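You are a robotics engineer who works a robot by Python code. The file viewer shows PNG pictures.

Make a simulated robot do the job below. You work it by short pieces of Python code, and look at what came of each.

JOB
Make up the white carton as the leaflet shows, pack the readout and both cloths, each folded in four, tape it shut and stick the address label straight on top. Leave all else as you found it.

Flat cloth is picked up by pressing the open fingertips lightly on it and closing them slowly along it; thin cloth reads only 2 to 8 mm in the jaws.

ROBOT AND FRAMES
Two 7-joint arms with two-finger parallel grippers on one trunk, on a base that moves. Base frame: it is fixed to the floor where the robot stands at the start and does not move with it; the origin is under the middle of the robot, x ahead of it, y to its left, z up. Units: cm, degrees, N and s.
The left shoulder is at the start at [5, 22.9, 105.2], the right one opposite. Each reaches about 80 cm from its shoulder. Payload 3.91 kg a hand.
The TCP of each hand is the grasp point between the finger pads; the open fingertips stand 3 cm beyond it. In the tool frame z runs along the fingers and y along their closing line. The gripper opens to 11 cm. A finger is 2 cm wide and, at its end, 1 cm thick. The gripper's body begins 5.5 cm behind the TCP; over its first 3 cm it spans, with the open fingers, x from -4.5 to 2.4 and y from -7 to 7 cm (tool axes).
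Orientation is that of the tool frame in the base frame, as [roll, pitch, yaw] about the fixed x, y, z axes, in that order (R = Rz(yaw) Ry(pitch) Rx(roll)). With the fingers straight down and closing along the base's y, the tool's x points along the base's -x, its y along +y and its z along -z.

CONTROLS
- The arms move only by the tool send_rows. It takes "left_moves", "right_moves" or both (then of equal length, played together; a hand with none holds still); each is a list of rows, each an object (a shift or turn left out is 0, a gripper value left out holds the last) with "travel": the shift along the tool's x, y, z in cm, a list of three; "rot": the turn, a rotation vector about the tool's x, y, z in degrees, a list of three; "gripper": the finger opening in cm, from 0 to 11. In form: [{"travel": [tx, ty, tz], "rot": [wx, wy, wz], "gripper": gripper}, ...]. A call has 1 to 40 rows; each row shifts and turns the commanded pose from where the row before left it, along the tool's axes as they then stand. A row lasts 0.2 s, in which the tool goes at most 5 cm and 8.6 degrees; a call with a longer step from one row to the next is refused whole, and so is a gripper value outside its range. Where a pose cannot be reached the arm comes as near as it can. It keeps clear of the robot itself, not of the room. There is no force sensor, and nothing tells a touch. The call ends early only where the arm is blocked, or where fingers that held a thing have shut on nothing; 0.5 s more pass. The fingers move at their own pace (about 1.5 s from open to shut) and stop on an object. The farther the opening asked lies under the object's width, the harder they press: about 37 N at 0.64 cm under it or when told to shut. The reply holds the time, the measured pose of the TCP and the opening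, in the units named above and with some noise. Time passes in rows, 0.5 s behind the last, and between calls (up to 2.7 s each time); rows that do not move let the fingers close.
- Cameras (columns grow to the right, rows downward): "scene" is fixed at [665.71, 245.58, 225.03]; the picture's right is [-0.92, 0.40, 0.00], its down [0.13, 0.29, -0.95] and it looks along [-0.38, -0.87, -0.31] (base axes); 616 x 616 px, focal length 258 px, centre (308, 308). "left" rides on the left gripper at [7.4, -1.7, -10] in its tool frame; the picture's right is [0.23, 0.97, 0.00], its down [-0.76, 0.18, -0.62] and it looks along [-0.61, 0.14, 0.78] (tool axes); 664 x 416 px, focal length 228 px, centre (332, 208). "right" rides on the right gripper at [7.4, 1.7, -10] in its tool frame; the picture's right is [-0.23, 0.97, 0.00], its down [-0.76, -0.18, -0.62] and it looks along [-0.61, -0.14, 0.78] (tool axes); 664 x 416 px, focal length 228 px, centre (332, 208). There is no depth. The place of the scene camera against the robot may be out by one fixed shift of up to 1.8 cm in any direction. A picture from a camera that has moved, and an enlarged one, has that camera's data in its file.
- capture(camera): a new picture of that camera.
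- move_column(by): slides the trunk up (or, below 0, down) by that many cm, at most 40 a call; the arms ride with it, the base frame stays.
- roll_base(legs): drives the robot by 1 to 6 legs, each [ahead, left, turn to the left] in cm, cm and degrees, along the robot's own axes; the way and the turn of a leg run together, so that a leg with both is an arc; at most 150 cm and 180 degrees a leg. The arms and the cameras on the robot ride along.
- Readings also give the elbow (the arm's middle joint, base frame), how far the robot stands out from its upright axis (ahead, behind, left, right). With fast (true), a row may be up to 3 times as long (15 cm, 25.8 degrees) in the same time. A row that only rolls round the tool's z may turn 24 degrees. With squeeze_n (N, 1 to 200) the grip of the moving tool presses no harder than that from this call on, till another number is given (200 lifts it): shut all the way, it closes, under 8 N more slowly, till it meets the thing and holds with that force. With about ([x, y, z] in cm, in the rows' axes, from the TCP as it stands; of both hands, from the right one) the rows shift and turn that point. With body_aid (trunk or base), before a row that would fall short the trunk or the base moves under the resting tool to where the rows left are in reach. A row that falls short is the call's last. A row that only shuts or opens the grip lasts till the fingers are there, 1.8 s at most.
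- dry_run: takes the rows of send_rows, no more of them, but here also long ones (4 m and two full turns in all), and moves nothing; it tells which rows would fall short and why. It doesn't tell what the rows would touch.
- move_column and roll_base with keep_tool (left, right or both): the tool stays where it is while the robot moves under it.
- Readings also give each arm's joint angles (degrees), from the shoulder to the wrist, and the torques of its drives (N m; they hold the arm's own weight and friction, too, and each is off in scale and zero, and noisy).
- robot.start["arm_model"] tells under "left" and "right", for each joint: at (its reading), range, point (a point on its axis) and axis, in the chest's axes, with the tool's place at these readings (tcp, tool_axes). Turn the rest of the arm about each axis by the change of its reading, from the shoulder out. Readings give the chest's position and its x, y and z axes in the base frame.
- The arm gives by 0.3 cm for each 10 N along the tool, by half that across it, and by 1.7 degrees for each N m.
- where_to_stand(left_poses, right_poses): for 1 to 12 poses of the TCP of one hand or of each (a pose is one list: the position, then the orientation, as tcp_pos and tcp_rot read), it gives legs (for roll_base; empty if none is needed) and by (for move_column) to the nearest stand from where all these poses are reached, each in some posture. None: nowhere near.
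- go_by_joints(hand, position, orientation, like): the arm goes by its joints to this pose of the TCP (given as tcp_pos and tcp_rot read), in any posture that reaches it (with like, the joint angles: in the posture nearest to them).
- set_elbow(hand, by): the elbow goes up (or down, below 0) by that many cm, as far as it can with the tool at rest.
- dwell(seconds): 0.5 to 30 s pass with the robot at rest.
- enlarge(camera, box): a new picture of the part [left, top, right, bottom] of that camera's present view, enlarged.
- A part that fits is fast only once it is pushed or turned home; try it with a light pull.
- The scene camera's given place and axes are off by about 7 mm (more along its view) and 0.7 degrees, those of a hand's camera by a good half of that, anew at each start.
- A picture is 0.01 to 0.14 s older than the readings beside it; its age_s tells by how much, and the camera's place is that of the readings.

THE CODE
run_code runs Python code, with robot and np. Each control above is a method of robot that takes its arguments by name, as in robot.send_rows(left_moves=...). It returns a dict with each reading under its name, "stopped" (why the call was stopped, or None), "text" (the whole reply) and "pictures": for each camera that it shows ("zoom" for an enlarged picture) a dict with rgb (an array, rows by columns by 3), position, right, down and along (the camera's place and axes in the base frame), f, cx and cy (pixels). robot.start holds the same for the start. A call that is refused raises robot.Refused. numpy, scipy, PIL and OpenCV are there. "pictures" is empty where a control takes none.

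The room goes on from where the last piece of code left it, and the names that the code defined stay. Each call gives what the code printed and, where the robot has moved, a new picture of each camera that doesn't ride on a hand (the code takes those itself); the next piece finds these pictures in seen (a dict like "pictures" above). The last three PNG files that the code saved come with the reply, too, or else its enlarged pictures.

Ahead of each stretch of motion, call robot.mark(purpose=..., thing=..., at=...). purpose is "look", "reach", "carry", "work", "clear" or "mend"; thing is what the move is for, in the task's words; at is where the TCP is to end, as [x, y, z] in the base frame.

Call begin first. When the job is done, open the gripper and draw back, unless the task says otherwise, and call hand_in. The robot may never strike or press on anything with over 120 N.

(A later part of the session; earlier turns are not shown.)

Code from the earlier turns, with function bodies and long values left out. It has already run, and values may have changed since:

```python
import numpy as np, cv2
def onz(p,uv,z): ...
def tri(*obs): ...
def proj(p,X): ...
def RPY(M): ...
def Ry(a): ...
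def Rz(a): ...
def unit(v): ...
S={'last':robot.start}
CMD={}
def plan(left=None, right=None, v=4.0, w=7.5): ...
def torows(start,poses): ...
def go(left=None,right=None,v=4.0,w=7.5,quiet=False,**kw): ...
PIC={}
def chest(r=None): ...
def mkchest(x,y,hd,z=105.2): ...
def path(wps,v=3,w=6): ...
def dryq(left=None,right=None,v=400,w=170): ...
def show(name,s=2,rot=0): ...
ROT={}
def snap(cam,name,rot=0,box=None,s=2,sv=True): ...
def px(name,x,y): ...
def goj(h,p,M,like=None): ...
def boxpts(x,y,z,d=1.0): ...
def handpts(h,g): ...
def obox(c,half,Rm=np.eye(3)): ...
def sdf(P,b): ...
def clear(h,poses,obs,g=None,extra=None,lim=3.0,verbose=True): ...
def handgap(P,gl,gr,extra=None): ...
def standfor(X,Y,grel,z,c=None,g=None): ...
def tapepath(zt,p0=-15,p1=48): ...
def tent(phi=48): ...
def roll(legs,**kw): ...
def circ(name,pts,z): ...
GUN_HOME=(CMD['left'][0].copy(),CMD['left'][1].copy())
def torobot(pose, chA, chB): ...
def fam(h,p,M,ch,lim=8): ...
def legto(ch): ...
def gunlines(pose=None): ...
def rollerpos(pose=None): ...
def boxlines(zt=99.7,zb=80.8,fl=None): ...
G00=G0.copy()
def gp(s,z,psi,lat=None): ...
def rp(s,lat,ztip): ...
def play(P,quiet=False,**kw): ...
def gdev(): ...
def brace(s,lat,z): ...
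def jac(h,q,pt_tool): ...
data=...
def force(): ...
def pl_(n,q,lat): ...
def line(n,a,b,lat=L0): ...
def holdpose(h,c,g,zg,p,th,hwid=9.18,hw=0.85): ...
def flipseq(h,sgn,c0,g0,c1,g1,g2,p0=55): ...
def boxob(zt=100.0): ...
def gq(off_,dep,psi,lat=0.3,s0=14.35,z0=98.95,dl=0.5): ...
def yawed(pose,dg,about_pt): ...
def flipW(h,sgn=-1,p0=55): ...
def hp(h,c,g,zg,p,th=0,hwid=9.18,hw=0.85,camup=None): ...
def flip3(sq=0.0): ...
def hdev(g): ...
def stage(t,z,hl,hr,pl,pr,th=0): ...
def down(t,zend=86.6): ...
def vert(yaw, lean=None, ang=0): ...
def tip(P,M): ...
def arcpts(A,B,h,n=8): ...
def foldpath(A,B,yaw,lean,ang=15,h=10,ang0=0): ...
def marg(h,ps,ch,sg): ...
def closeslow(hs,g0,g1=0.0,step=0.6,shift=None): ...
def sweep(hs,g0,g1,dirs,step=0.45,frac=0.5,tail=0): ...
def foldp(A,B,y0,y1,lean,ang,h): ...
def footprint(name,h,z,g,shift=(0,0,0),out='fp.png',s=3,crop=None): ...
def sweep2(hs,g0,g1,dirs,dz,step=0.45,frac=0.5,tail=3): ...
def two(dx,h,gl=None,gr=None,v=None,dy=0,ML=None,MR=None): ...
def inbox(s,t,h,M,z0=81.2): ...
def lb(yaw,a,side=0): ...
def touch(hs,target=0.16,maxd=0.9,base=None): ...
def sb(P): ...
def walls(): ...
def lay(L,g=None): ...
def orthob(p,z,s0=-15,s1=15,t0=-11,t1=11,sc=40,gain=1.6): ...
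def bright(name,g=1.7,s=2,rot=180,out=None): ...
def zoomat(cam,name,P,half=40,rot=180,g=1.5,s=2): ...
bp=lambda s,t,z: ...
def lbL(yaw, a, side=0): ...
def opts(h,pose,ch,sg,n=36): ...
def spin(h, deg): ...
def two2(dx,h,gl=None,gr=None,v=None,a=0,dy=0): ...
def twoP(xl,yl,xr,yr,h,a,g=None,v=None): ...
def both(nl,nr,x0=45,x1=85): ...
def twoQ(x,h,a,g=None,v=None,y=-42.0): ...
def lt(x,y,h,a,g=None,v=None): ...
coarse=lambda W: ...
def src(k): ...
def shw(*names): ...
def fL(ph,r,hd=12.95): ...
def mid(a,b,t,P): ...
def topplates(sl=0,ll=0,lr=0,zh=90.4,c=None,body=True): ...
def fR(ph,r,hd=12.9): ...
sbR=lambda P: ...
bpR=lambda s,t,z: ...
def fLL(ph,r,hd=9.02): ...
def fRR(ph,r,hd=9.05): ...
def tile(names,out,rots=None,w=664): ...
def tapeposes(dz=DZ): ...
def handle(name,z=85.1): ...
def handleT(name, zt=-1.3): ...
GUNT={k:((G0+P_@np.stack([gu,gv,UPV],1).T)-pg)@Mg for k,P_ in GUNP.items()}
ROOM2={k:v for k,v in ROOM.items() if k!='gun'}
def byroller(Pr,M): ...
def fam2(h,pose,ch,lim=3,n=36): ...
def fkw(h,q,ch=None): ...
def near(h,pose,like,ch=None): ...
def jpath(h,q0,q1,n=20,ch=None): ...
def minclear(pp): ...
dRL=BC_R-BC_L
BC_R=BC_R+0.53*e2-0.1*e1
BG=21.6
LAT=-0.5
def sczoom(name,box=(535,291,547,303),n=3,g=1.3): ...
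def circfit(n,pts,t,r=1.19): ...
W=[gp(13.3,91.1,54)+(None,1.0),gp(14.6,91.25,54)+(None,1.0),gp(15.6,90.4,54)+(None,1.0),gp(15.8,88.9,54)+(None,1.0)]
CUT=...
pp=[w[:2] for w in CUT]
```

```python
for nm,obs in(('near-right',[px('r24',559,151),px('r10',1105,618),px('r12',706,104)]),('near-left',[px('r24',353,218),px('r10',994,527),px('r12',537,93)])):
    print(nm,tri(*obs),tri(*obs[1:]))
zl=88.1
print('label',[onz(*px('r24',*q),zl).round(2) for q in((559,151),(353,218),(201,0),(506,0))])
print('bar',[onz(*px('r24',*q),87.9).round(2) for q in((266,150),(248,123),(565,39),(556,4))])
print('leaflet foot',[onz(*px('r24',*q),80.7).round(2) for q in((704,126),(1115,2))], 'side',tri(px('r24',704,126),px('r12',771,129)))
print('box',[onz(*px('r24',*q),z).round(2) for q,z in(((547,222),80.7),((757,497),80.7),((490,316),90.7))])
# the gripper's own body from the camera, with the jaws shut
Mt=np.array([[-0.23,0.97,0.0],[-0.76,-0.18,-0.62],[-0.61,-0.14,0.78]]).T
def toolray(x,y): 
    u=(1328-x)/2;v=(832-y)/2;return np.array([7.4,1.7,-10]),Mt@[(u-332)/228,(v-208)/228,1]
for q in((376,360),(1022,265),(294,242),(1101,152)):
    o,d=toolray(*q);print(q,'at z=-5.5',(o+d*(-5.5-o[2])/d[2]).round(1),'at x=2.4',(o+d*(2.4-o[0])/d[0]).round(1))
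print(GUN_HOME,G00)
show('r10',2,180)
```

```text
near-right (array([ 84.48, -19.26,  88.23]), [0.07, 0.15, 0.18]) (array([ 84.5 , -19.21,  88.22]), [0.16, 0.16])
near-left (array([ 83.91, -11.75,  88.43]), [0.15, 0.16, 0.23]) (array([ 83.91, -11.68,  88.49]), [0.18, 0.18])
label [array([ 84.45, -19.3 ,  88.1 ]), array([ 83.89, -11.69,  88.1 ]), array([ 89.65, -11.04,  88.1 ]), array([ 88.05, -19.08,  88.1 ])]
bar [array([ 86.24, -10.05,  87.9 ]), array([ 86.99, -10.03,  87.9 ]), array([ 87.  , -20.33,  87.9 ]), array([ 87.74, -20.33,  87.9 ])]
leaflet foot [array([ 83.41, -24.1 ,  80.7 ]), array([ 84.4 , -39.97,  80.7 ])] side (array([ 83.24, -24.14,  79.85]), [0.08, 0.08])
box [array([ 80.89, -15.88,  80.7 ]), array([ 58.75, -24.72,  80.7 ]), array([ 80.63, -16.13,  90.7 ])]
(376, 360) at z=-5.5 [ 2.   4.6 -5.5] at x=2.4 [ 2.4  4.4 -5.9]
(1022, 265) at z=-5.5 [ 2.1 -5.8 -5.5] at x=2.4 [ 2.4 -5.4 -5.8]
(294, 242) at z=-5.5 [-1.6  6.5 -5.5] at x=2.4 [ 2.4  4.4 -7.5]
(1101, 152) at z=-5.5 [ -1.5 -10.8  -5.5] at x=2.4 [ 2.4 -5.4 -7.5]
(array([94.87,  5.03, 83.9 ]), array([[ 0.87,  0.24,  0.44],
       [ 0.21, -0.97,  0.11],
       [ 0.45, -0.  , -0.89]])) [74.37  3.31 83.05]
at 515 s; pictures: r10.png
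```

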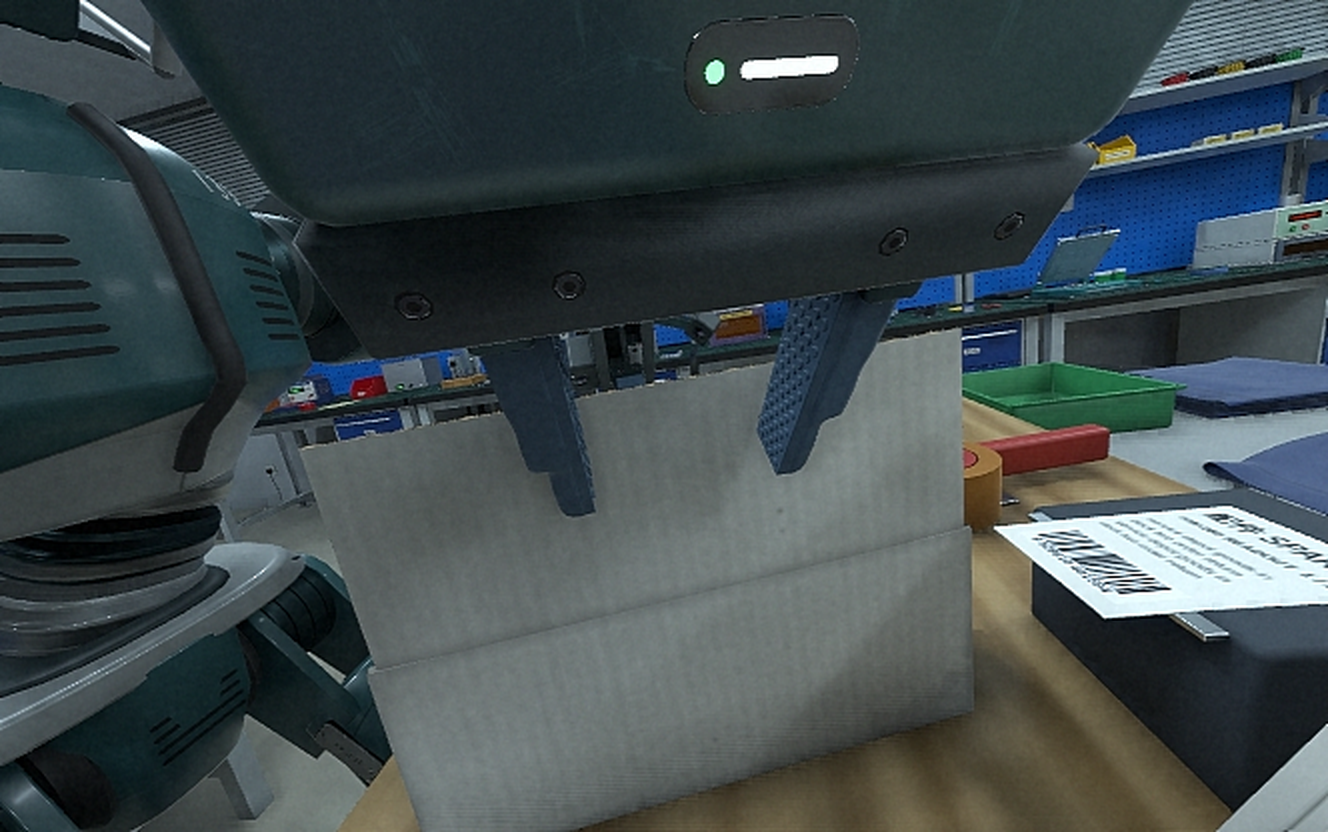

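```python
Xl=np.array([86.5,-58,86.]);cands=[]
for k,p in PIC.items():
    v=Xl-np.array(p['position']);d=v@np.array(p['along'])
    if d<=0: continue
    u=proj(p,Xl);H_,W_=p['rgb'].shape[:2]
    if 0<u[0]<W_ and 0<u[1]<H_: cands.append((round(p['f']/np.linalg.norm(v),1),k,u.round().tolist()))
print(sorted(cands)[::-1][:14])
print(list(PIC)[:40])
```

```text
[(np.float64(17.1), 'R125', [54.0, 101.0]), (np.float64(9.6), 'lf0', [176.0, 155.0]), (np.float64(9.4), 'R119', [229.0, 328.0]), (np.float64(9.1), 'R118', [236.0, 310.0]), (np.float64(8.7), 'R109', [136.0, 331.0]), (np.float64(8.3), 'R110', [127.0, 330.0]), (np.float64(8.2), 'R108', [162.0, 274.0]), (np.float64(7.8), 'R111', [165.0, 282.0]), (np.float64(7.3), 'R117', [200.0, 322.0]), (np.float64(6.7), 'R112', [247.0, 206.0]), (np.float64(6.7), 'L72', [444.0, 337.0]), (np.float64(6.4), 'R115', [237.0, 200.0]), (np.float64(6.2), 'R116', [126.0, 281.0]), (np.float64(6.2), 'R114', [38.0, 264.0])]
['L1', 'R1', 'lf0', 'lf1', 'lf2', 'tg_r', 'lb_r', 'tg_l', 'L0', 'R0', 'R2', 'L2', 'e1', 'e2', 'fr', 'fl1', 'fl2', 'R3', 'L3', 'R4', 'L4', 'R5', 'S1', 'L5', 'R6', 'gL', 'gR', 'bR', 'bL', 'gL2', 'L6', 'L6z', 'L7', 'S2', 'R7', 'L8', 'R8', 'L9', 'S3', 'R9']
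at 515 s; pictures: none, as the robot has not moved
```

```python
for k in('lf0','lf1','lf2'): show(k,2,ROT.get(k,(180,2))[0])
```

```text
at 515 s; pictures: lf0.png, lf1.png, lf2.png
```

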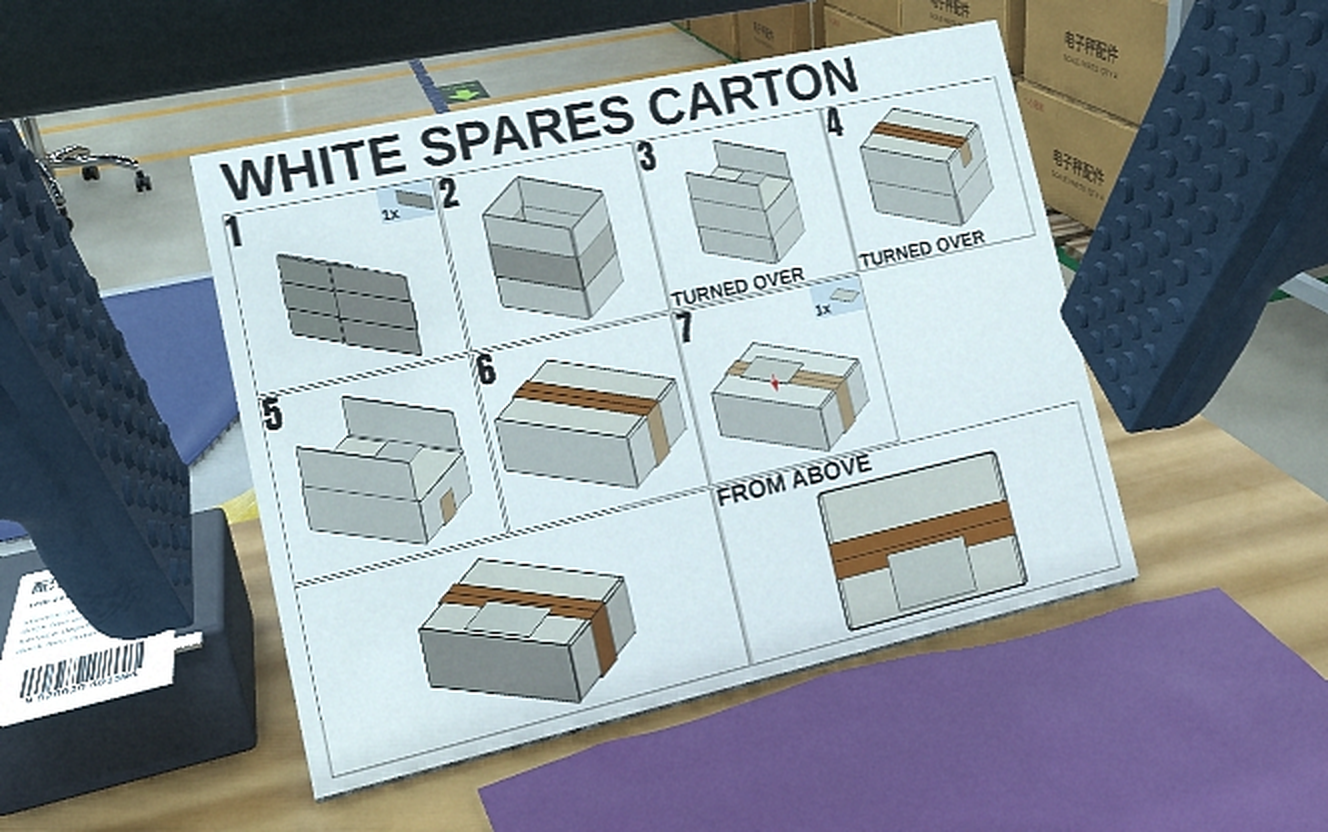

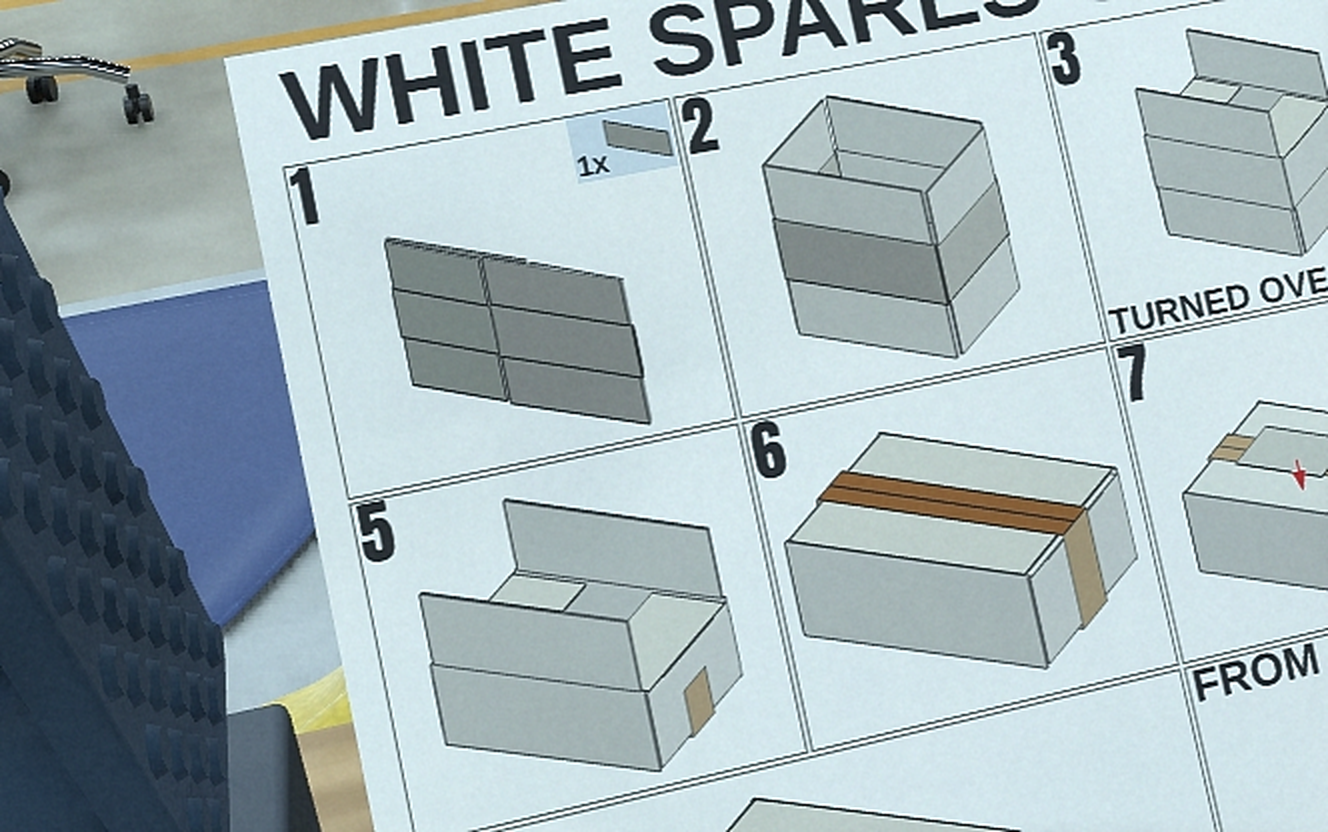

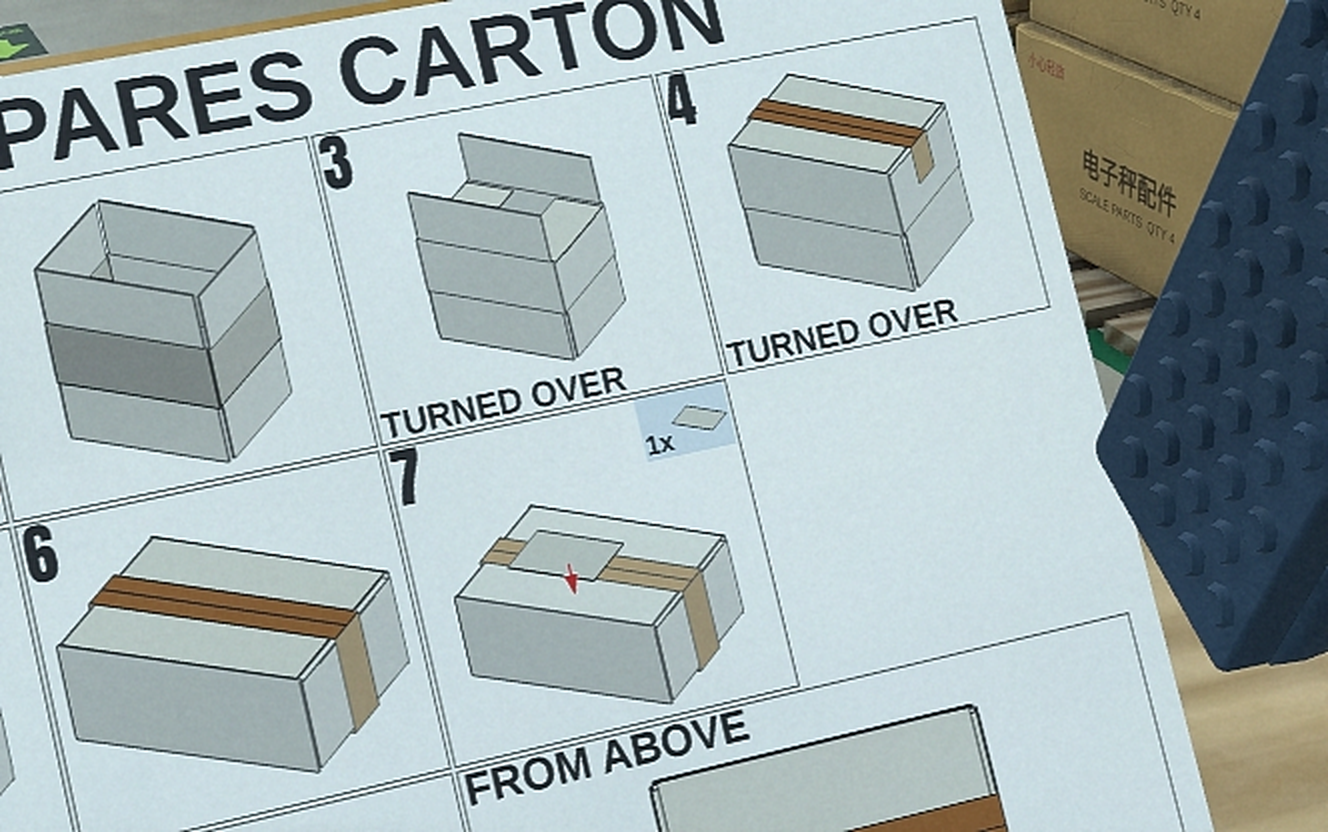

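```python
LC=np.array([84.46,-19.28,88.2]);LG=4.3;LW,LLn=7.6,11.7
def labframe(o,yaw,tilt=0): return np.array(o,float),Rz(yaw)@Ry(tilt)   # columns: along, across (left), up; tilt>0 lowers the far end
def pinch(Lf,rel_h=38,a0=1.4,b0=1.6,back=0,pitch=0,dz=0):
    o,F=Lf;z=F@(Rz(rel_h)@Ry(pitch)@[1,0,0]);x=F@(Rz(rel_h)@[0,-1,0]);M=np.stack([x,np.cross(z,x),z],1)
    return o+F@[a0,b0,dz]-(3+back)*z,M
LF0=labframe(LC,LG);pick=pinch(LF0);prepick=pinch(LF0,back=6)
LF1=labframe(bpR(-5.8,-8.35,91.05+1.55),BG,7.5);place=pinch(LF1)
print(pick[0],RPY(pick[1]),place[0],RPY(place[1]))
HOME=(GUN_HOME[0]+np.array([-0.05,0,-0.17]),GUN_HOME[1])
pinL=tip(bp(5,-4.55,91),vert(BG));pinL2=tip(bp(-4,-4.55,91),vert(BG));lookL=tip(bp(5,-4.55,100),vert(BG))
for x in(22.5,24.5):
  for y in(-7.5,-11,-15):
    for z in(110.9,106):
        ch=mkchest(x,y,0,z)
        print((x,y,z),'home',round(marg('left',[HOME],ch,1)),'pin',round(marg('left',[pinL,pinL2,lookL],ch,1)),'pick',round(marg('right',[pick,prepick],ch,-1)),round(marg('right',[pick,prepick],ch,1)),'place',round(marg('right',[place],ch,-1)),round(marg('right',[place],ch,1)))
chL=mkchest(23.5,-9,0,110.9)
for nm,q in(('pick',pick),('place',place)): print(nm);fam2('right',q,chL)
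```

```text
[ 83.52 -19.6   88.2 ] [-90.    0.  -47.7] [ 61.87 -22.67  92.73] [-95.92   4.61 -30.64]
(22.5, -7.5, 110.9) home 9 pin 20 pick 49 49 place 17 17
(22.5, -7.5, 106) home 22 pin 18 pick 43 43 place 12 12
(22.5, -11, 110.9) home 22 pin 25 pick 48 48 place 16 16
(22.5, -11, 106) home 29 pin 24 pick 42 42 place 11 11
(22.5, -15, 110.9) home 27 pin 32 pick 48 48 place 15 15
(22.5, -15, 106) home 33 pin 28 pick 42 42 place 10 10
(24.5, -7.5, 110.9) home 29 pin 20 pick 45 45 place 14 14
(24.5, -7.5, 106) home 31 pin 20 pick 39 39 place 9 9
(24.5, -11, 110.9) home 34 pin 26 pick 44 44 place 12 12
(24.5, -11, 106) home 36 pin 25 pick 38 38 place 7 7
(24.5, -15, 110.9) home 40 pin 33 pick 44 44 place 11 11
(24.5, -15, 106) home 42 pin 30 pick 38 38 place 6 6
pick
     [  18.    7.   -7.   87. -101.   38.   25.] [ 40. -36.  82.] 30
     [ 22.  20. -23.  87. -88.  24.  27.] [ 41. -42.  84.] 43
     [ 30.  32. -41.  87. -62.  11.  15.] [ 43. -47.  88.] 55
     [ 43.  40. -63.  87.  49.   8. -82.] [ 46. -51.  93.] 57
     [  61.   43.  -90.   87.   85.   21. -105.] [ 49. -52.  99.] 57
     [  79.   40. -117.   87.   98.   35. -104.] [ 53. -51. 105.] 30
     [  92.   32. -139.   87.  109.   49.  -99.] [ 56. -47. 110.] 8
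     [  18.    7.   -7.   87.   79.  -38. -155.] [ 40. -36.  82.] 17
     [  22.   20.  -23.   87.   92.  -24. -153.] [ 41. -42.  84.] 19
     [  30.   32.  -41.   87.  118.  -11. -165.] [ 43. -47.  88.] 7
     [  52.   43.  -76.   87. -107.  -14.   80.] [ 48. -51.  96.] 57
     [  70.   43. -104.   87.  -88.  -28.   75.] [ 51. -51. 102.] 43
     [  86.   37. -129.   87.  -76.  -42.   78.] [ 54. -49. 108.] 18
place
     [ -8.   5.  13. 129. -99.  75.  41.] [ 26. -35.  80.] 15
     [-10.  23.   4. 129. -92.  56.  43.] [ 25. -44.  83.] 15
     [-10.  41.  -5. 129. -84.  38.  42.] [ 26. -52.  87.] 15
     [ -5.  58. -18. 129. -67.  20.  33.] [ 29. -58.  94.] 15
     [ 20.  73. -50. 129.   5.   9. -33.] [ 33. -61. 102.] 15
     [  87.   74. -125.  129.   69.   22.  -90.] [ 38. -61. 109.] 15
     [  -8.    5.   13.  129.   81.  -75. -139.] [ 26. -35.  80.] 15
     [ -10.   23.    4.  129.   88.  -56. -137.] [ 25. -44.  83.] 15
     [ -10.   41.   -5.  129.   96.  -38. -138.] [ 26. -52.  87.] 15
     [  -5.   58.  -18.  129.  113.  -20. -147.] [ 29. -58.  94.] 15
     [  52.   77.  -86.  129. -129.  -14.  105.] [ 36. -62. 105.] 15
at 515 s; pictures: none, as the robot has not moved
```

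```python
chA=chest();chL=mkchest(22.8,-9.5,0,110.95)
ROOM3={k:v for k,v in ROOM2.items() if k not in('labelblock','leaflet')}
ROOM3['block']=obox([94.6,-14.8,84.3],[7.3,6.3,3.7],Rz(4.3))
ROOM3['label']=obox(LC+Rz(LG)@[5.85,3.8,0],[5.85,3.8,0.05],Rz(LG))
ROOM3['leaflet']=obox([91.1,-45.6,93.6],[0.4,21.7,14.6],Rz(3.6)@Ry(27.5))
ROOM3['box']=obox([BC_R[0]+0.1,BC_R[1],85.85],[13.15,9.3,5.25],Rz(BG))
def handpts2(h,g):
    o=handpts(h,g)
    w=max(5.6,g/2+1.5);o['body']=np.vstack([boxpts((-4.5,2.4),(-w,w),(-8.5,-5.5)),boxpts((-4.5,3.2),(-5.6,5.6),(-13,-8.5),1.5),boxpts((-4,4),(-4,4),(-23,-13),2)]);return o
def clr(h,pp,g,obs,extra=None,lim=4):
    parts=dict(handpts2(h,g));parts.update(extra or {});w={}
    for pn,P_ in parts.items():
        W_=np.stack([p+P_@M.T for p,M,*_ in pp])
        for on,b in obs.items():
            d=sdf(W_.reshape(-1,3),b).reshape(len(pp),-1).min(1)
            if d.min()<lim: w[pn+'-'+on]=(round(float(d.min()),1),int(d.argmin()))
    print(h,w or 'all clear','of',len(pp));return w
clr('right',path([pinch(LF0,back=12),pick],0.5),2.4,ROOM3)
clr('right',[place],0,ROOM3)
# right: lift, then by joints
Rl=(CMD['right'][0]+[-4,-6,5],CMD['right'][1]);qr1=near('right',Rl,S['last']['right_joint angles'])[0]
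for bk,off in((8,[0,-3,6]),(10,[0,-4,4]),(6,[0,-6,6])):
    q=pinch(LF0,back=bk);rdy=(q[0]+np.array(off),q[1]);rdyA=torobot(rdy,chA,chL)
    qr2,E2,m2=near('right',rdyA,[85,50,-117,100,92,35,-100]);print(bk,off,rdyA[0].round(1),qr2.round(),E2.round(),round(m2))
    J=jpath('right',qr1,qr2);clr('right',J,6,ROOM3);print('   ',[x[0].round().tolist() for x in J[::4]])
# left
for s_,z_,psi,lat in((17,100,40,9),(15,103,35,14),(13,102,40,16)):
  Ll=gp(s_,z_,psi,lat);ql1=near('left',Ll,[100,35,-115,70,-110,-35,88])[0]
  for off in([-2,4,16],[-3,7,17],[0,6,13]):
    hov=(HOME[0]+np.array(off),HOME[1]);hovA=torobot(hov,chA,chL)
    ql2,E2,m2=near('left',hovA,[102,30,-108,62,-95,66,46]);J=jpath('left',ql1,ql2)
    print((s_,z_,psi,lat),off,ql1.round(),ql2.round(),round(m2));clr('left',J,2.2,ROOM3,GUNT,6)
```

```text
right {'finger-block': (1.1, 24), 'finger-label': (1.2, 21), 'finger-leaflet': (3.2, 21), 'finger-box': (3.5, 23), 'body-table': (1.8, 0), 'body-leaflet': (2.3, 24), 'body-box': (2.1, 24), 'cam-table': (3.3, 0), 'cam-leaflet': (0.8, 24)} of 25
right {'finger-box': (-0.1, 0), 'body-box': (0.5, 0)} of 1
8 [0, -3, 6] [ 71.3 -26.1  94.2] [  92.   59. -125.  105.   92.   33.  -99.] [ 39. -56. 110.] 22
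right {'finger-box': (2.6, 11), 'body-box': (3.7, 20)} of 21
    [[74.0, -27.0, 99.0], [78.0, -26.0, 95.0], [79.0, -25.0, 93.0], [78.0, -24.0, 92.0], [75.0, -24.0, 92.0], [71.0, -26.0, 94.0]]
10 [0, -4, 4] [ 69.8 -28.5  92.2] [  91.   62. -128.  105.   86.   36.  -95.] [ 37. -57. 110.] 19
right all clear of 21
    [[74.0, -27.0, 99.0], [78.0, -27.0, 94.0], [79.0, -26.0, 92.0], [78.0, -26.0, 90.0], [75.0, -27.0, 90.0], [70.0, -28.0, 92.0]]
6 [0, -6, 6] [ 72.8 -27.8  94.2] [  93.   59. -125.  101.   86.   33.  -91.] [ 39. -56. 111.] 22
right {'finger-leaflet': (3.9, 11)} of 21
    [[74.0, -27.0, 99.0], [78.0, -26.0, 95.0], [80.0, -26.0, 93.0], [80.0, -26.0, 92.0], [77.0, -26.0, 93.0], [73.0, -28.0, 94.0]]
(17, 100, 40, 9) [-2, 4, 16] [ 102.   36. -111.   66. -113.  -37.   83.] [ 102.   16. -106.   48.  -93.   70.   48.] 39
left {'roller-box': (5.5, 13), 'roll-box': (5.6, 19), 'blade-box': (5.7, 15)} of 21
(17, 100, 40, 9) [-3, 7, 17] [ 102.   36. -111.   66. -113.  -37.   83.] [ 103.   22. -105.   54.  -94.   71.   47.] 42
left all clear of 21
(17, 100, 40, 9) [0, 6, 13] [ 102.   36. -111.   66. -113.  -37.   83.] [  98.   14. -107.   39.  -90.   66.   41.] 37
left {'roll-box': (4.8, 20)} of 21
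(15, 103, 35, 14) [-2, 4, 16] [ 110.   47. -115.   80. -112.  -37.   78.] [ 102.   16. -106.   48.  -93.   70.   48.] 39
left {'roll-box': (5.6, 20)} of 21
(15, 103, 35, 14) [-3, 7, 17] [ 110.   47. -115.   80. -112.  -37.   78.] [ 103.   22. -105.   54.  -94.   71.   47.] 42
left all clear of 21
(15, 103, 35, 14) [0, 6, 13] [ 110.   47. -115.   80. -112.  -37.   78.] [  98.   14. -107.   39.  -90.   66.   41.] 37
left {'roll-box': (4.8, 20)} of 21
(13, 102, 40, 16) [-2, 4, 16] [ 112.   50. -118.   84. -110.  -36.   80.] [ 102.   16. -106.   48.  -93.   70.   48.] 39
left {'roll-box': (5.6, 20)} of 21
(13, 102, 40, 16) [-3, 7, 17] [ 112.   50. -118.   84. -110.  -36.   80.] [ 103.   22. -105.   54.  -94.   71.   47.] 42
left all clear of 21
(13, 102, 40, 16) [0, 6, 13] [ 112.   50. -118.   84. -110.  -36.   80.] [  98.   14. -107.   39.  -90.   66.   41.] 37
left {'roll-box': (4.8, 20)} of 21
at 515 s; pictures: none, as the robot has not moved
```

```python
def handpts2(h,g):
    sg=-1 if h=='left' else 1;o={}
    f=np.vstack([boxpts((-1,1),(g/2,g/2+1),(0.3,3),0.4),boxpts((-1,1),(g/2,g/2+1.45),(-2,0.3),0.4),boxpts((-1,1),(g/2,g/2+1.8),(-5.5,-2),0.5)]);o['finger']=np.vstack([f,f*[1,-1,1]])
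    w=max(5.6,g/2+1.5);o['body']=np.vstack([boxpts((-2.5,2.5),(-w,w),(-8.5,-5.5)),boxpts((-4.5,-2.4),(-2.3,2.3),(-11,-5.5)),boxpts((-3.2,3.2),(-5.6,5.6),(-13,-8.5),1.5),boxpts((-4,4),(-4,4),(-23,-13),2)])
    o['cam']=handpts(h,g)['cam'];return o
for rh in(38,33,29):
  for b0 in(1.6,2.2):
    for pt in(0,4):
        a0=2.05-np.sin(np.radians(rh));pk=pinch(LF0,rh,a0,b0,pitch=pt)
        print(rh,b0,pt,end=' ');clr('right',[pk,pinch(LF0,rh,a0,b0,back=5,pitch=pt)],2.4,ROOM3,lim=3)
    print('   place',end=' ');clr('right',[pinch(LF1,rh,a0,b0)],0,ROOM3);print('   margin',marg('right',[pinch(LF1,rh,a0,b0)],chL,1))
```

```text
38 1.6 0 right {'finger-block': (1.1, 0), 'finger-label': (1.2, 0), 'body-table': (1.8, 0), 'body-leaflet': (2.2, 0), 'body-box': (2.1, 0), 'cam-leaflet': (0.8, 0)} of 2
38 1.6 4 right {'finger-block': (1.2, 0), 'finger-label': (1.0, 0), 'body-table': (2.4, 0), 'body-leaflet': (2.7, 0), 'body-box': (2.1, 0), 'cam-leaflet': (1.3, 0)} of 2
   place right {'finger-box': (0.1, 0), 'body-box': (0.3, 0)} of 1
   margin 15.740339848245583
38 2.2 0 right {'finger-block': (1.1, 0), 'finger-label': (1.2, 0), 'body-table': (1.8, 0), 'body-leaflet': (2.2, 0), 'body-box': (1.5, 0), 'cam-leaflet': (0.8, 0)} of 2
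38 2.2 4 right {'finger-block': (1.2, 0), 'finger-label': (1.0, 0), 'body-table': (2.4, 0), 'body-leaflet': (2.7, 0), 'body-box': (1.5, 0), 'cam-leaflet': (1.3, 0)} of 2
   place right {'finger-box': (0.0, 0), 'body-box': (0.1, 0)} of 1
   margin 15.100429682351262
33 1.6 0 right {'finger-block': (1.1, 0), 'finger-label': (1.2, 0), 'body-table': (1.8, 0), 'body-leaflet': (2.7, 0), 'body-box': (1.3, 0), 'cam-leaflet': (1.9, 0)} of 2
33 1.6 4 right {'finger-block': (1.2, 0), 'finger-label': (1.0, 0), 'body-table': (2.4, 0), 'body-box': (1.3, 0), 'cam-leaflet': (2.5, 0)} of 2
   place right {'finger-box': (0.1, 0), 'body-box': (0.0, 0)} of 1
   margin 12.445441135164856
33 2.2 0 right {'finger-block': (1.1, 0), 'finger-label': (1.2, 0), 'finger-box': (2.8, 0), 'body-table': (1.8, 0), 'body-leaflet': (2.7, 0), 'body-box': (0.7, 0), 'cam-leaflet': (1.9, 0)} of 2
33 2.2 4 right {'finger-block': (1.2, 0), 'finger-label': (1.0, 0), 'finger-box': (2.8, 0), 'body-table': (2.4, 0), 'body-box': (0.7, 0), 'cam-leaflet': (2.5, 0)} of 2
   place right {'finger-box': (0.0, 0), 'body-box': (0.0, 0)} of 1
   margin 11.851271730076945
29 1.6 0 right {'finger-block': (1.1, 0), 'finger-label': (1.2, 0), 'body-table': (1.8, 0), 'body-box': (0.7, 0), 'cam-leaflet': (2.8, 0)} of 2
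29 1.6 4 right {'finger-block': (1.2, 0), 'finger-label': (1.0, 0), 'body-table': (2.4, 0), 'body-box': (0.6, 0)} of 2
   place right {'finger-box': (0.1, 0), 'body-box': (0.1, 0)} of 1
   margin 10.00970187056032
29 2.2 0 right {'finger-block': (1.1, 0), 'finger-label': (1.2, 0), 'finger-box': (2.6, 0), 'body-table': (1.8, 0), 'body-box': (0.1, 0), 'cam-leaflet': (2.8, 0)} of 2
29 2.2 4 right {'finger-block': (1.2, 0), 'finger-label': (1.0, 0), 'finger-box': (2.6, 0), 'body-table': (2.4, 0), 'body-box': (0.1, 0)} of 2
   place right {'finger-box': (0.1, 0), 'body-box': (-0.4, 0)} of 1
   margin 9.4578327118858
at 515 s; pictures: none, as the robot has not moved
```

```python
RH,A0,B0,PT=36,1.45,1.25,2
pk=lambda back=0,Lf=None,dz=0: pinch(Lf or LF0,RH,A0,B0,back,PT,dz)
Ll=gp(17,100,40,9);R0=CMD['right']
wl=[gp(18,93,43,2.5)+(None,),Ll+(None,)];wr=[(R0[0]+[-0.3,-0.8,2.2],R0[1],None,1.5),(*Rl,2.4)]
P=plan(wl,wr);handgap(P,2.2,11,GUNT);clr('left',P['left'],2.2,ROOM3,GUNT);clr('right',P['right'][1:],11,ROOM3)
robot.mark(purpose='carry',thing='tape gun, back to its place',at=[float(x) for x in HOME[0]])
if play(P):
    snap('right','r30',0)
    hov=(HOME[0]+np.array([-3,7,17]),HOME[1]);hovA=torobot(hov,chA,chL)
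    ql2=near('left',hovA,[103,22,-105,54,-94,71,47])[0]
    J=jpath('left',S['last']['left_joint angles'],ql2);w=clr('left',J,2.2,ROOM3,GUNT,4)
    g=handgap({'left':J,'right':[CMD['right']]*len(J)},2.2,3,GUNT)
    if not w and g[0]>3: goj('left',*hovA,like=ql2)
    snap('left','l30',0)
```

```text
hand to hand (6.3, 0)
left {'roller-box': (3.0, 0), 'blade-box': (3.6, 0)} of 5
right {'finger-box': (1.6, 0)} of 4
left [ 86.     6.54 117.94] [ 61.7 -43.   60.2] open 2.18 | off cmd [ 0.03  0.09 -0.11] 0.3 | q [106.4, 34.4, -120.4, 66.4, -104.6, -40.9, 80.7] elbow [47.3, 31.4, 117.4]
right [ 74.07 -26.9   98.46] [179.9   0.2   1.5] open 2.44 | off cmd [ 0.01 -0.01 -0.04] 0.2 | q [93.1, 28.6, -82.7, 66.9, 89.1, -99.4, -143.1] elbow [49.6, -43.71, 112.69]
t 517.1 base [16.59, -7.47, 0.3] chest [16.58, -7.62, 110.9] stopped None
left all clear of 21
hand to hand (18.3, 2)
Traceback (most recent call last):
  File "code340", line 13, in <module>
    if not w and g[0]>3: goj('left',*hovA,like=ql2)
                         ~~~^^^^^^^^^^^^^^^^^^^^^^^
  File "code33", line 6, in goj
    r=robot.go_by_joints(**kw);S['last']=r;sync([h]);status();return r
Refused: it found no way there; nothing moved
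at 517 s; pictures: scene, r30.png
```

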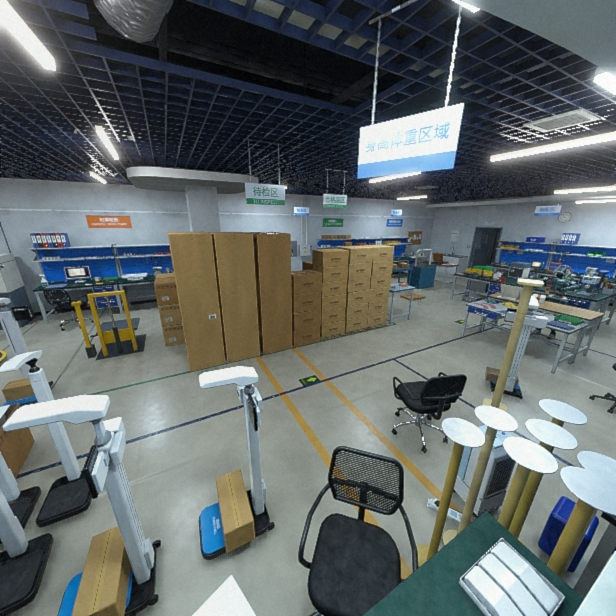

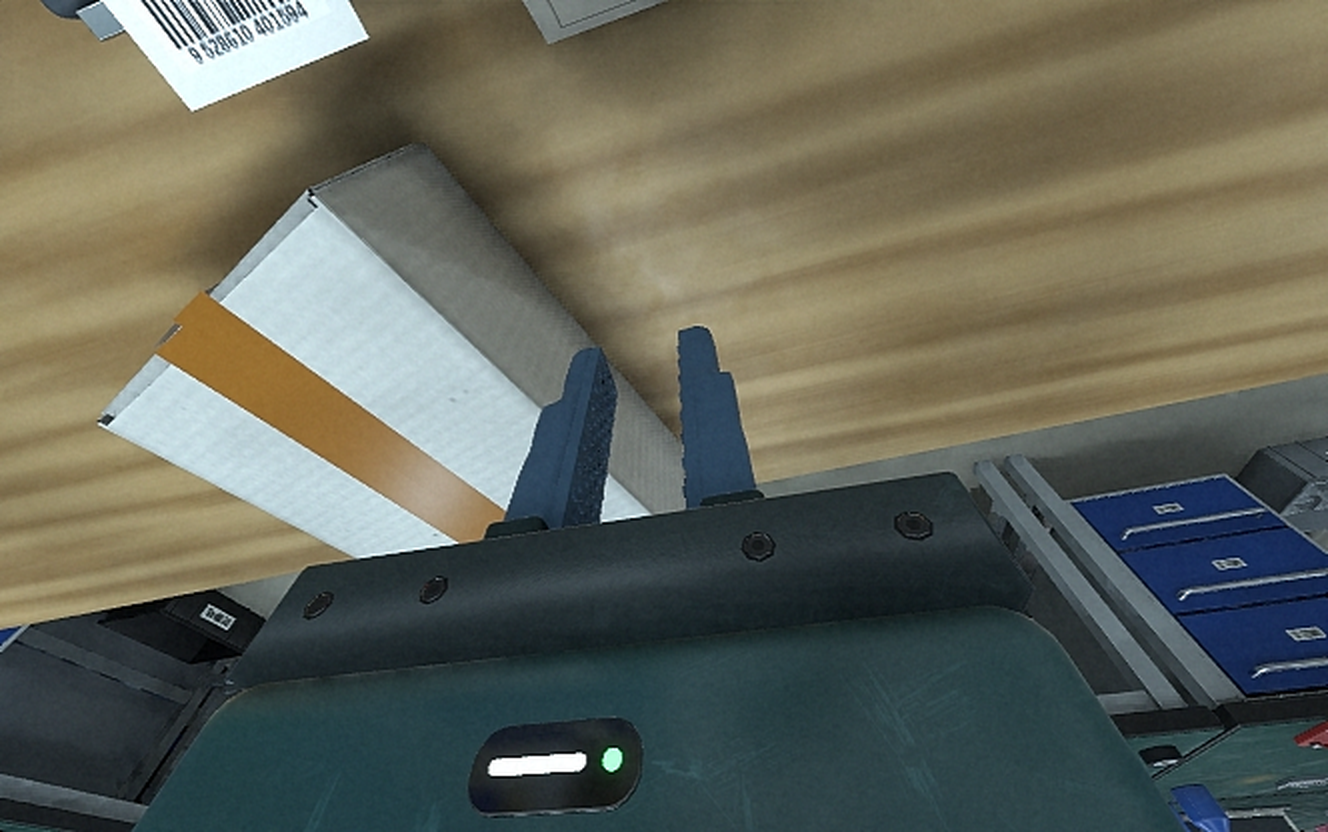

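```python
print(hovA[0],ql2.round())
a,b=J[0][0],J[-1][0]
for x in J[::2]:
    d=np.linalg.norm(np.cross(x[0]-a,unit(b-a)));print(x[0].round(1),round(d,1),rollerpos(x[:2]).round(1),x[2].round())
dryq([(hovA[0],hovA[1],None)])
```

```text
[ 85.53  13.88 100.78] [ 104.   22. -105.   54.  -94.   71.   47.]
[ 86.    6.5 117.9] 0.0 [77.1  2.2 99.9] [ 47.  31. 117.]
[ 88.5   6.7 116.3] 2.5 [78.6  2.9 98.7] [ 48.  31. 117.]
[ 90.4   7.1 114.5] 4.6 [79.4  4.  97.4] [ 48.  30. 117.]
[ 91.9   7.7 112.6] 6.0 [79.4  5.2 96.3] [ 48.  30. 117.]
[ 92.7   8.6 110.5] 6.9 [78.8  6.6 95.4] [ 49.  29. 117.]
[ 92.9   9.5 108.4] 7.2 [77.5  7.9 94.8] [ 49.  28. 117.]
[ 92.5  10.5 106.4] 6.9 [75.6  9.3 94.7] [ 49.  28. 117.]
[ 91.6  11.4 104.6] 6.0 [73.3 10.5 95.1] [ 50.  27. 117.]
[ 90.   12.4 103. ] 4.5 [70.6 11.5 96.1] [ 50.  27. 117.]
[ 88.   13.2 101.7] 2.4 [67.8 12.3 97.8] [ 50.  26. 117.]
[ 85.5  13.9 100.8] 0.0 [ 65.   13.  100.1] [ 50.  25. 117.]
DRY: left hand would fall short: row 1 (row 1: joint 3, 5 at its end (1 is at the shoulder); short by 9.2 cm and 49.0 degrees; another posture of the arm reaches the last pose; with body_aid the robot looks for a place from which the rows are in reach)
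at 517 s; pictures: scene
```

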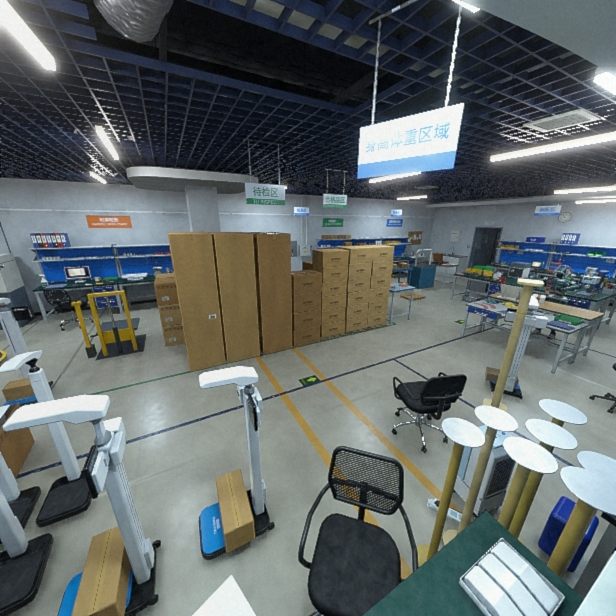

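```python
done=False
for off in([-3,9,20],[-3,12,23],[-5,15,26]):
    hov=(HOME[0]+np.array(off),HOME[1]);hovA=torobot(hov,chA,chL)
    ql2=near('left',hovA,[108,30,-108,60,-98,74,50])[0]
    J=jpath('left',S['last']['left_joint angles'],ql2);w=clr('left',J,2.2,ROOM3,GUNT,4);print(off,ql2.round(),min(rollerpos(x[:2])[2] for x in J))
    if w: continue
    try:
        goj('left',*hovA,like=ql2);done=True;break
    except robot.Refused as ex: print(ex)
if done: snap('left','l30',0);handleT('l30')
```

```text
left all clear of 21
[-3, 9, 20] [ 106.   24. -104.   53.  -92.   73.   44.] 96.24089997708334
it found no way there; nothing moved
left all clear of 21
[-3, 12, 23] [ 109.   25. -105.   50.  -89.   75.   38.] 97.56539507281764
it found no way there; nothing moved
left all clear of 21
[-5, 15, 26] [ 114.   31. -106.   55.  -87.   77.   37.] 98.6953271210062
it found no way there; nothing moved
at 517 s; pictures: scene
```

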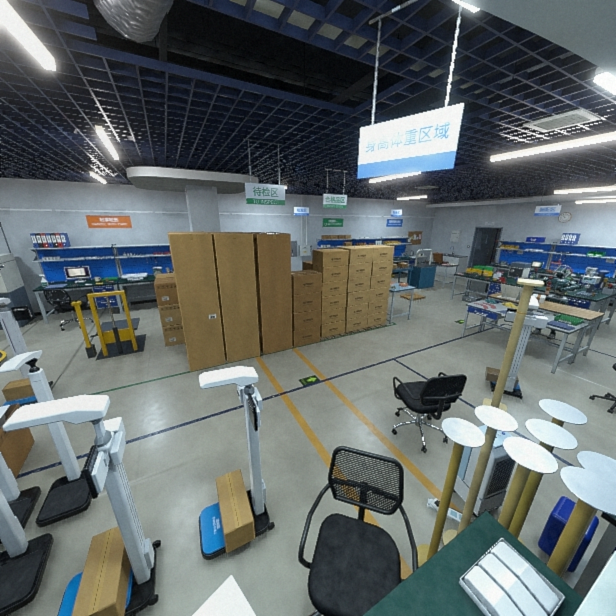

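```python
hov=(HOME[0]+np.array([-3,9,20]),HOME[1]);hovA=torobot(hov,chA,chL)
ql2=near('left',hovA,[108,30,-108,60,-98,74,50])[0];qn=np.array(S['last']['left_joint angles'])
done=False
for t in(0.85,0.7,0.55):
    qt=qn+(ql2-qn)*t;p_,M_,E_=fkw('left',qt);print(t,qt.round(),p_.round(1),rollerpos((p_,M_)).round(1))
    try:
        goj('left',p_,M_,like=qt);done=True;break
    except robot.Refused as ex: print(ex)
if done: snap('left','l30',0);handleT('l30')
```

```text
0.85 [ 106.   25. -107.   55.  -94.   56.   49.] [ 89.2  14.7 104.9] [69.4 13.8 99.3]
it found no way there; nothing moved
0.7 [ 106.   27. -109.   57.  -96.   39.   55.] [ 91.8  13.3 106.9] [73.7 12.1 97.1]
it found no way there; nothing moved
0.55 [ 106.   29. -111.   59.  -98.   22.   60.] [ 93.1  11.5 109.3] [77.2 10.  96.3]
it found no way there; nothing moved
at 517 s; pictures: scene
```

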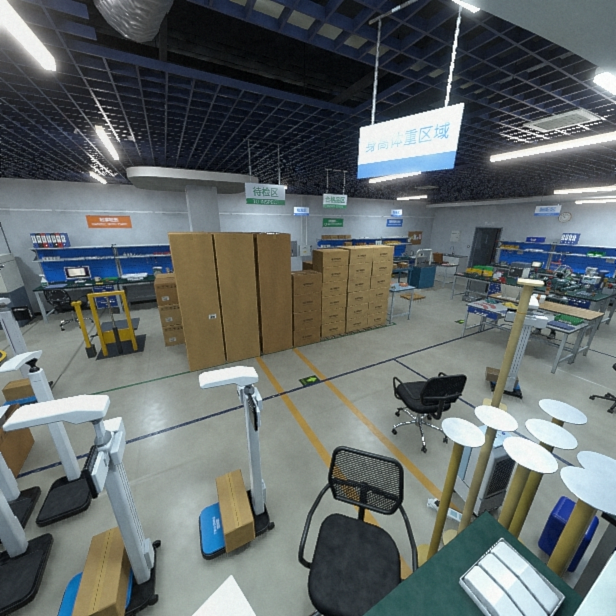

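```python
sczoom('s31',box=(536,288,552,304))
print(S['last']['text'])
snap('right','r31',0,box=[0,60,200,260])
```

```text
clock: 517.1
left_tcp_pos: [86.0, 6.54, 117.94]
left_tcp_rot: [61.7, -43.0, 60.2]
left_opening: 2.18
left_joint angles: [106.4, 34.4, -120.4, 66.4, -104.6, -40.9, 80.7]
left_joint torques: [13.14, -0.71, 7.91, -1.45, 0.84, -1.24, 0.33]
left_elbow: [47.3, 31.4, 117.4]
right_tcp_pos: [74.07, -26.9, 98.46]
right_tcp_rot: [179.9, 0.2, 1.5]
right_opening: 2.44
right_joint angles: [93.1, 28.6, -82.7, 66.9, 89.1, -99.4, -143.1]
right_joint torques: [15.03, -0.15, 5.05, 0.91, -0.13, 0.05, -0.09]
right_elbow: [49.6, -43.71, 112.69]
left joints allow a turn about the tool's z of: [280.0, -90.0]
right joints allow a turn about the tool's z of: [310.0, -20.0]
trunk travel left (down, up): [-32.9, 17.4]
robot x, y, heading: [16.59, -7.47, 0.3]
stands out: [73.0, 30.0, 46.0, 43.0]
chest position: [16.58, -7.62, 110.9]
chest axes: [[1.0, -0.0002, -0.0004], [0.0002, 1.0, -0.0001], [0.0004, 0.0001, 1.0]]
at 517 s; pictures: s31.png, r31.png
```

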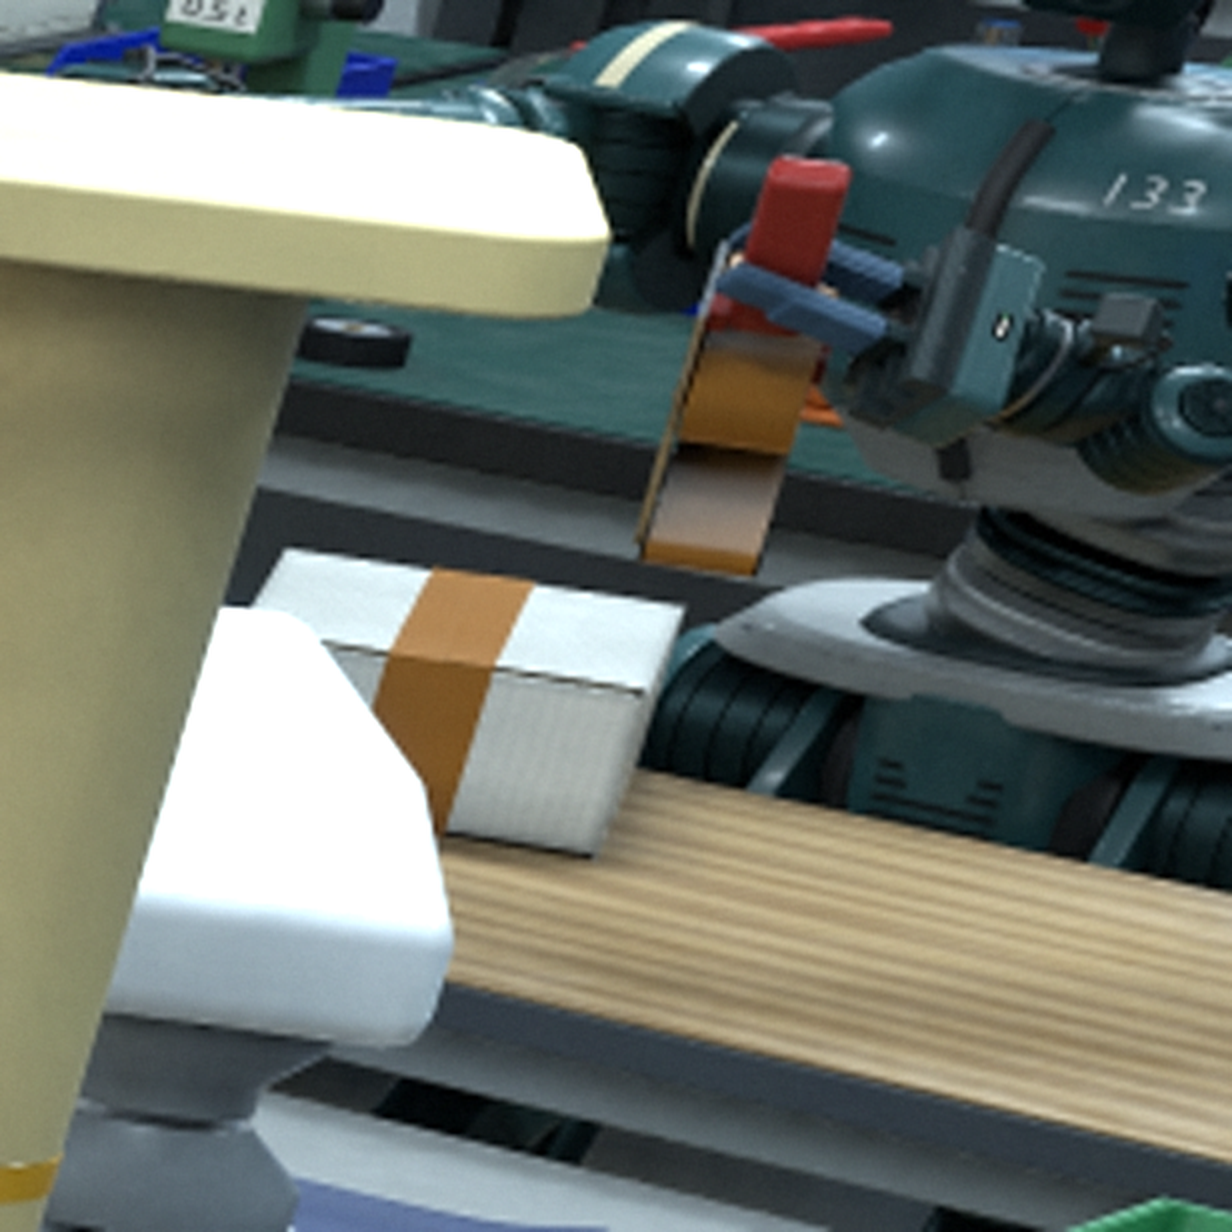

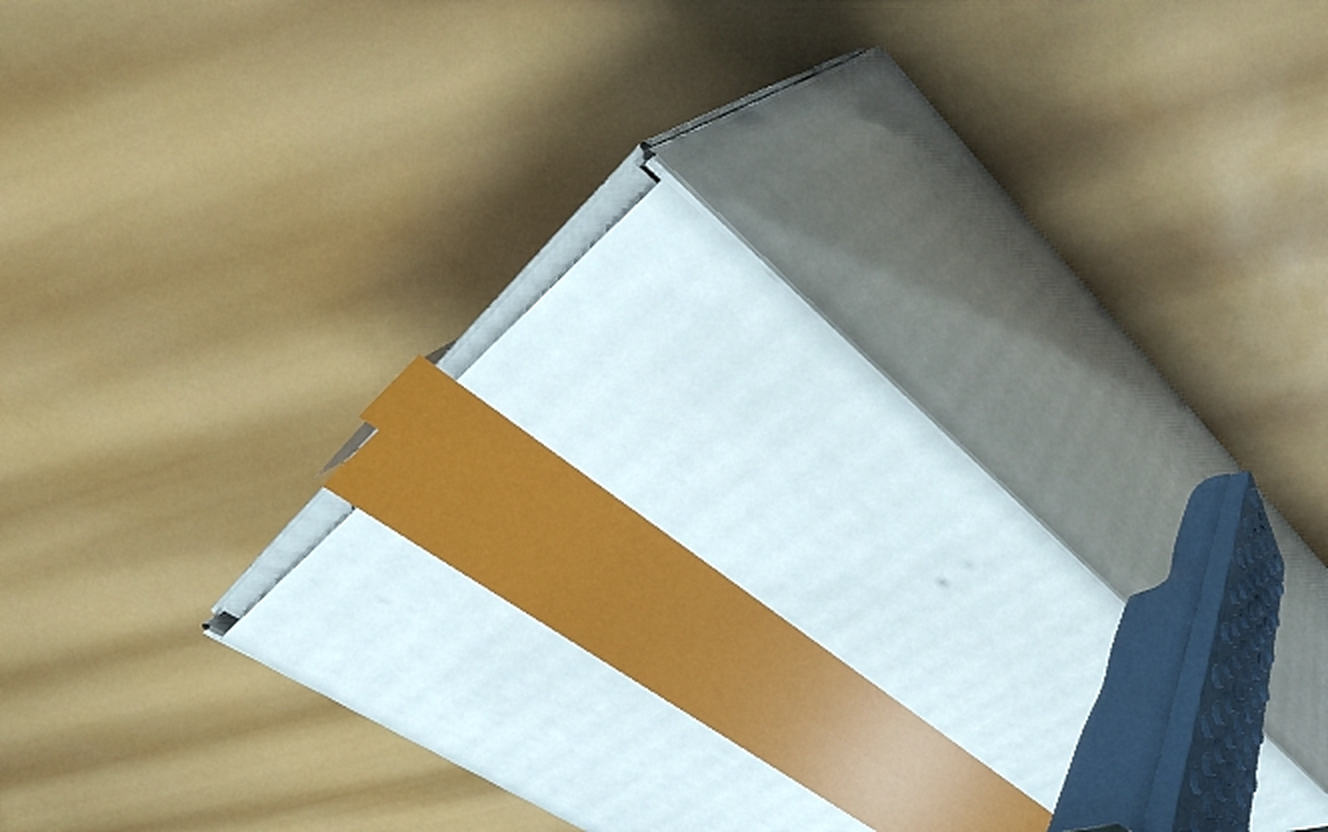

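```python
for off in([-3,7,17],[-2,4,16]):
    hov=(HOME[0]+np.array(off),HOME[1]);hovA=torobot(hov,chA,chL)
    ql2=near('left',hovA,[103,22,-105,54,-94,71,47])[0]
    J=jpath('left',qn,ql2,18);e0=CMD['left'][0]-J[0][0]
    W=[(x[0]+e0*(1-i/18),x[1],None) for i,x in enumerate(J)][1:]
    dn=torobot((HOME[0]+[0,0,3],HOME[1]),chA,chL)
    P=plan(W+[(*dn,None)],v=5,w=8.5);print(len(P['left']))
    print(robot.dry_run(left_moves=torows(CMD['left'],P['left']))['text'])
```

```text
22
every row is in reach
21
every row is in reach
at 517 s; pictures: scene
```

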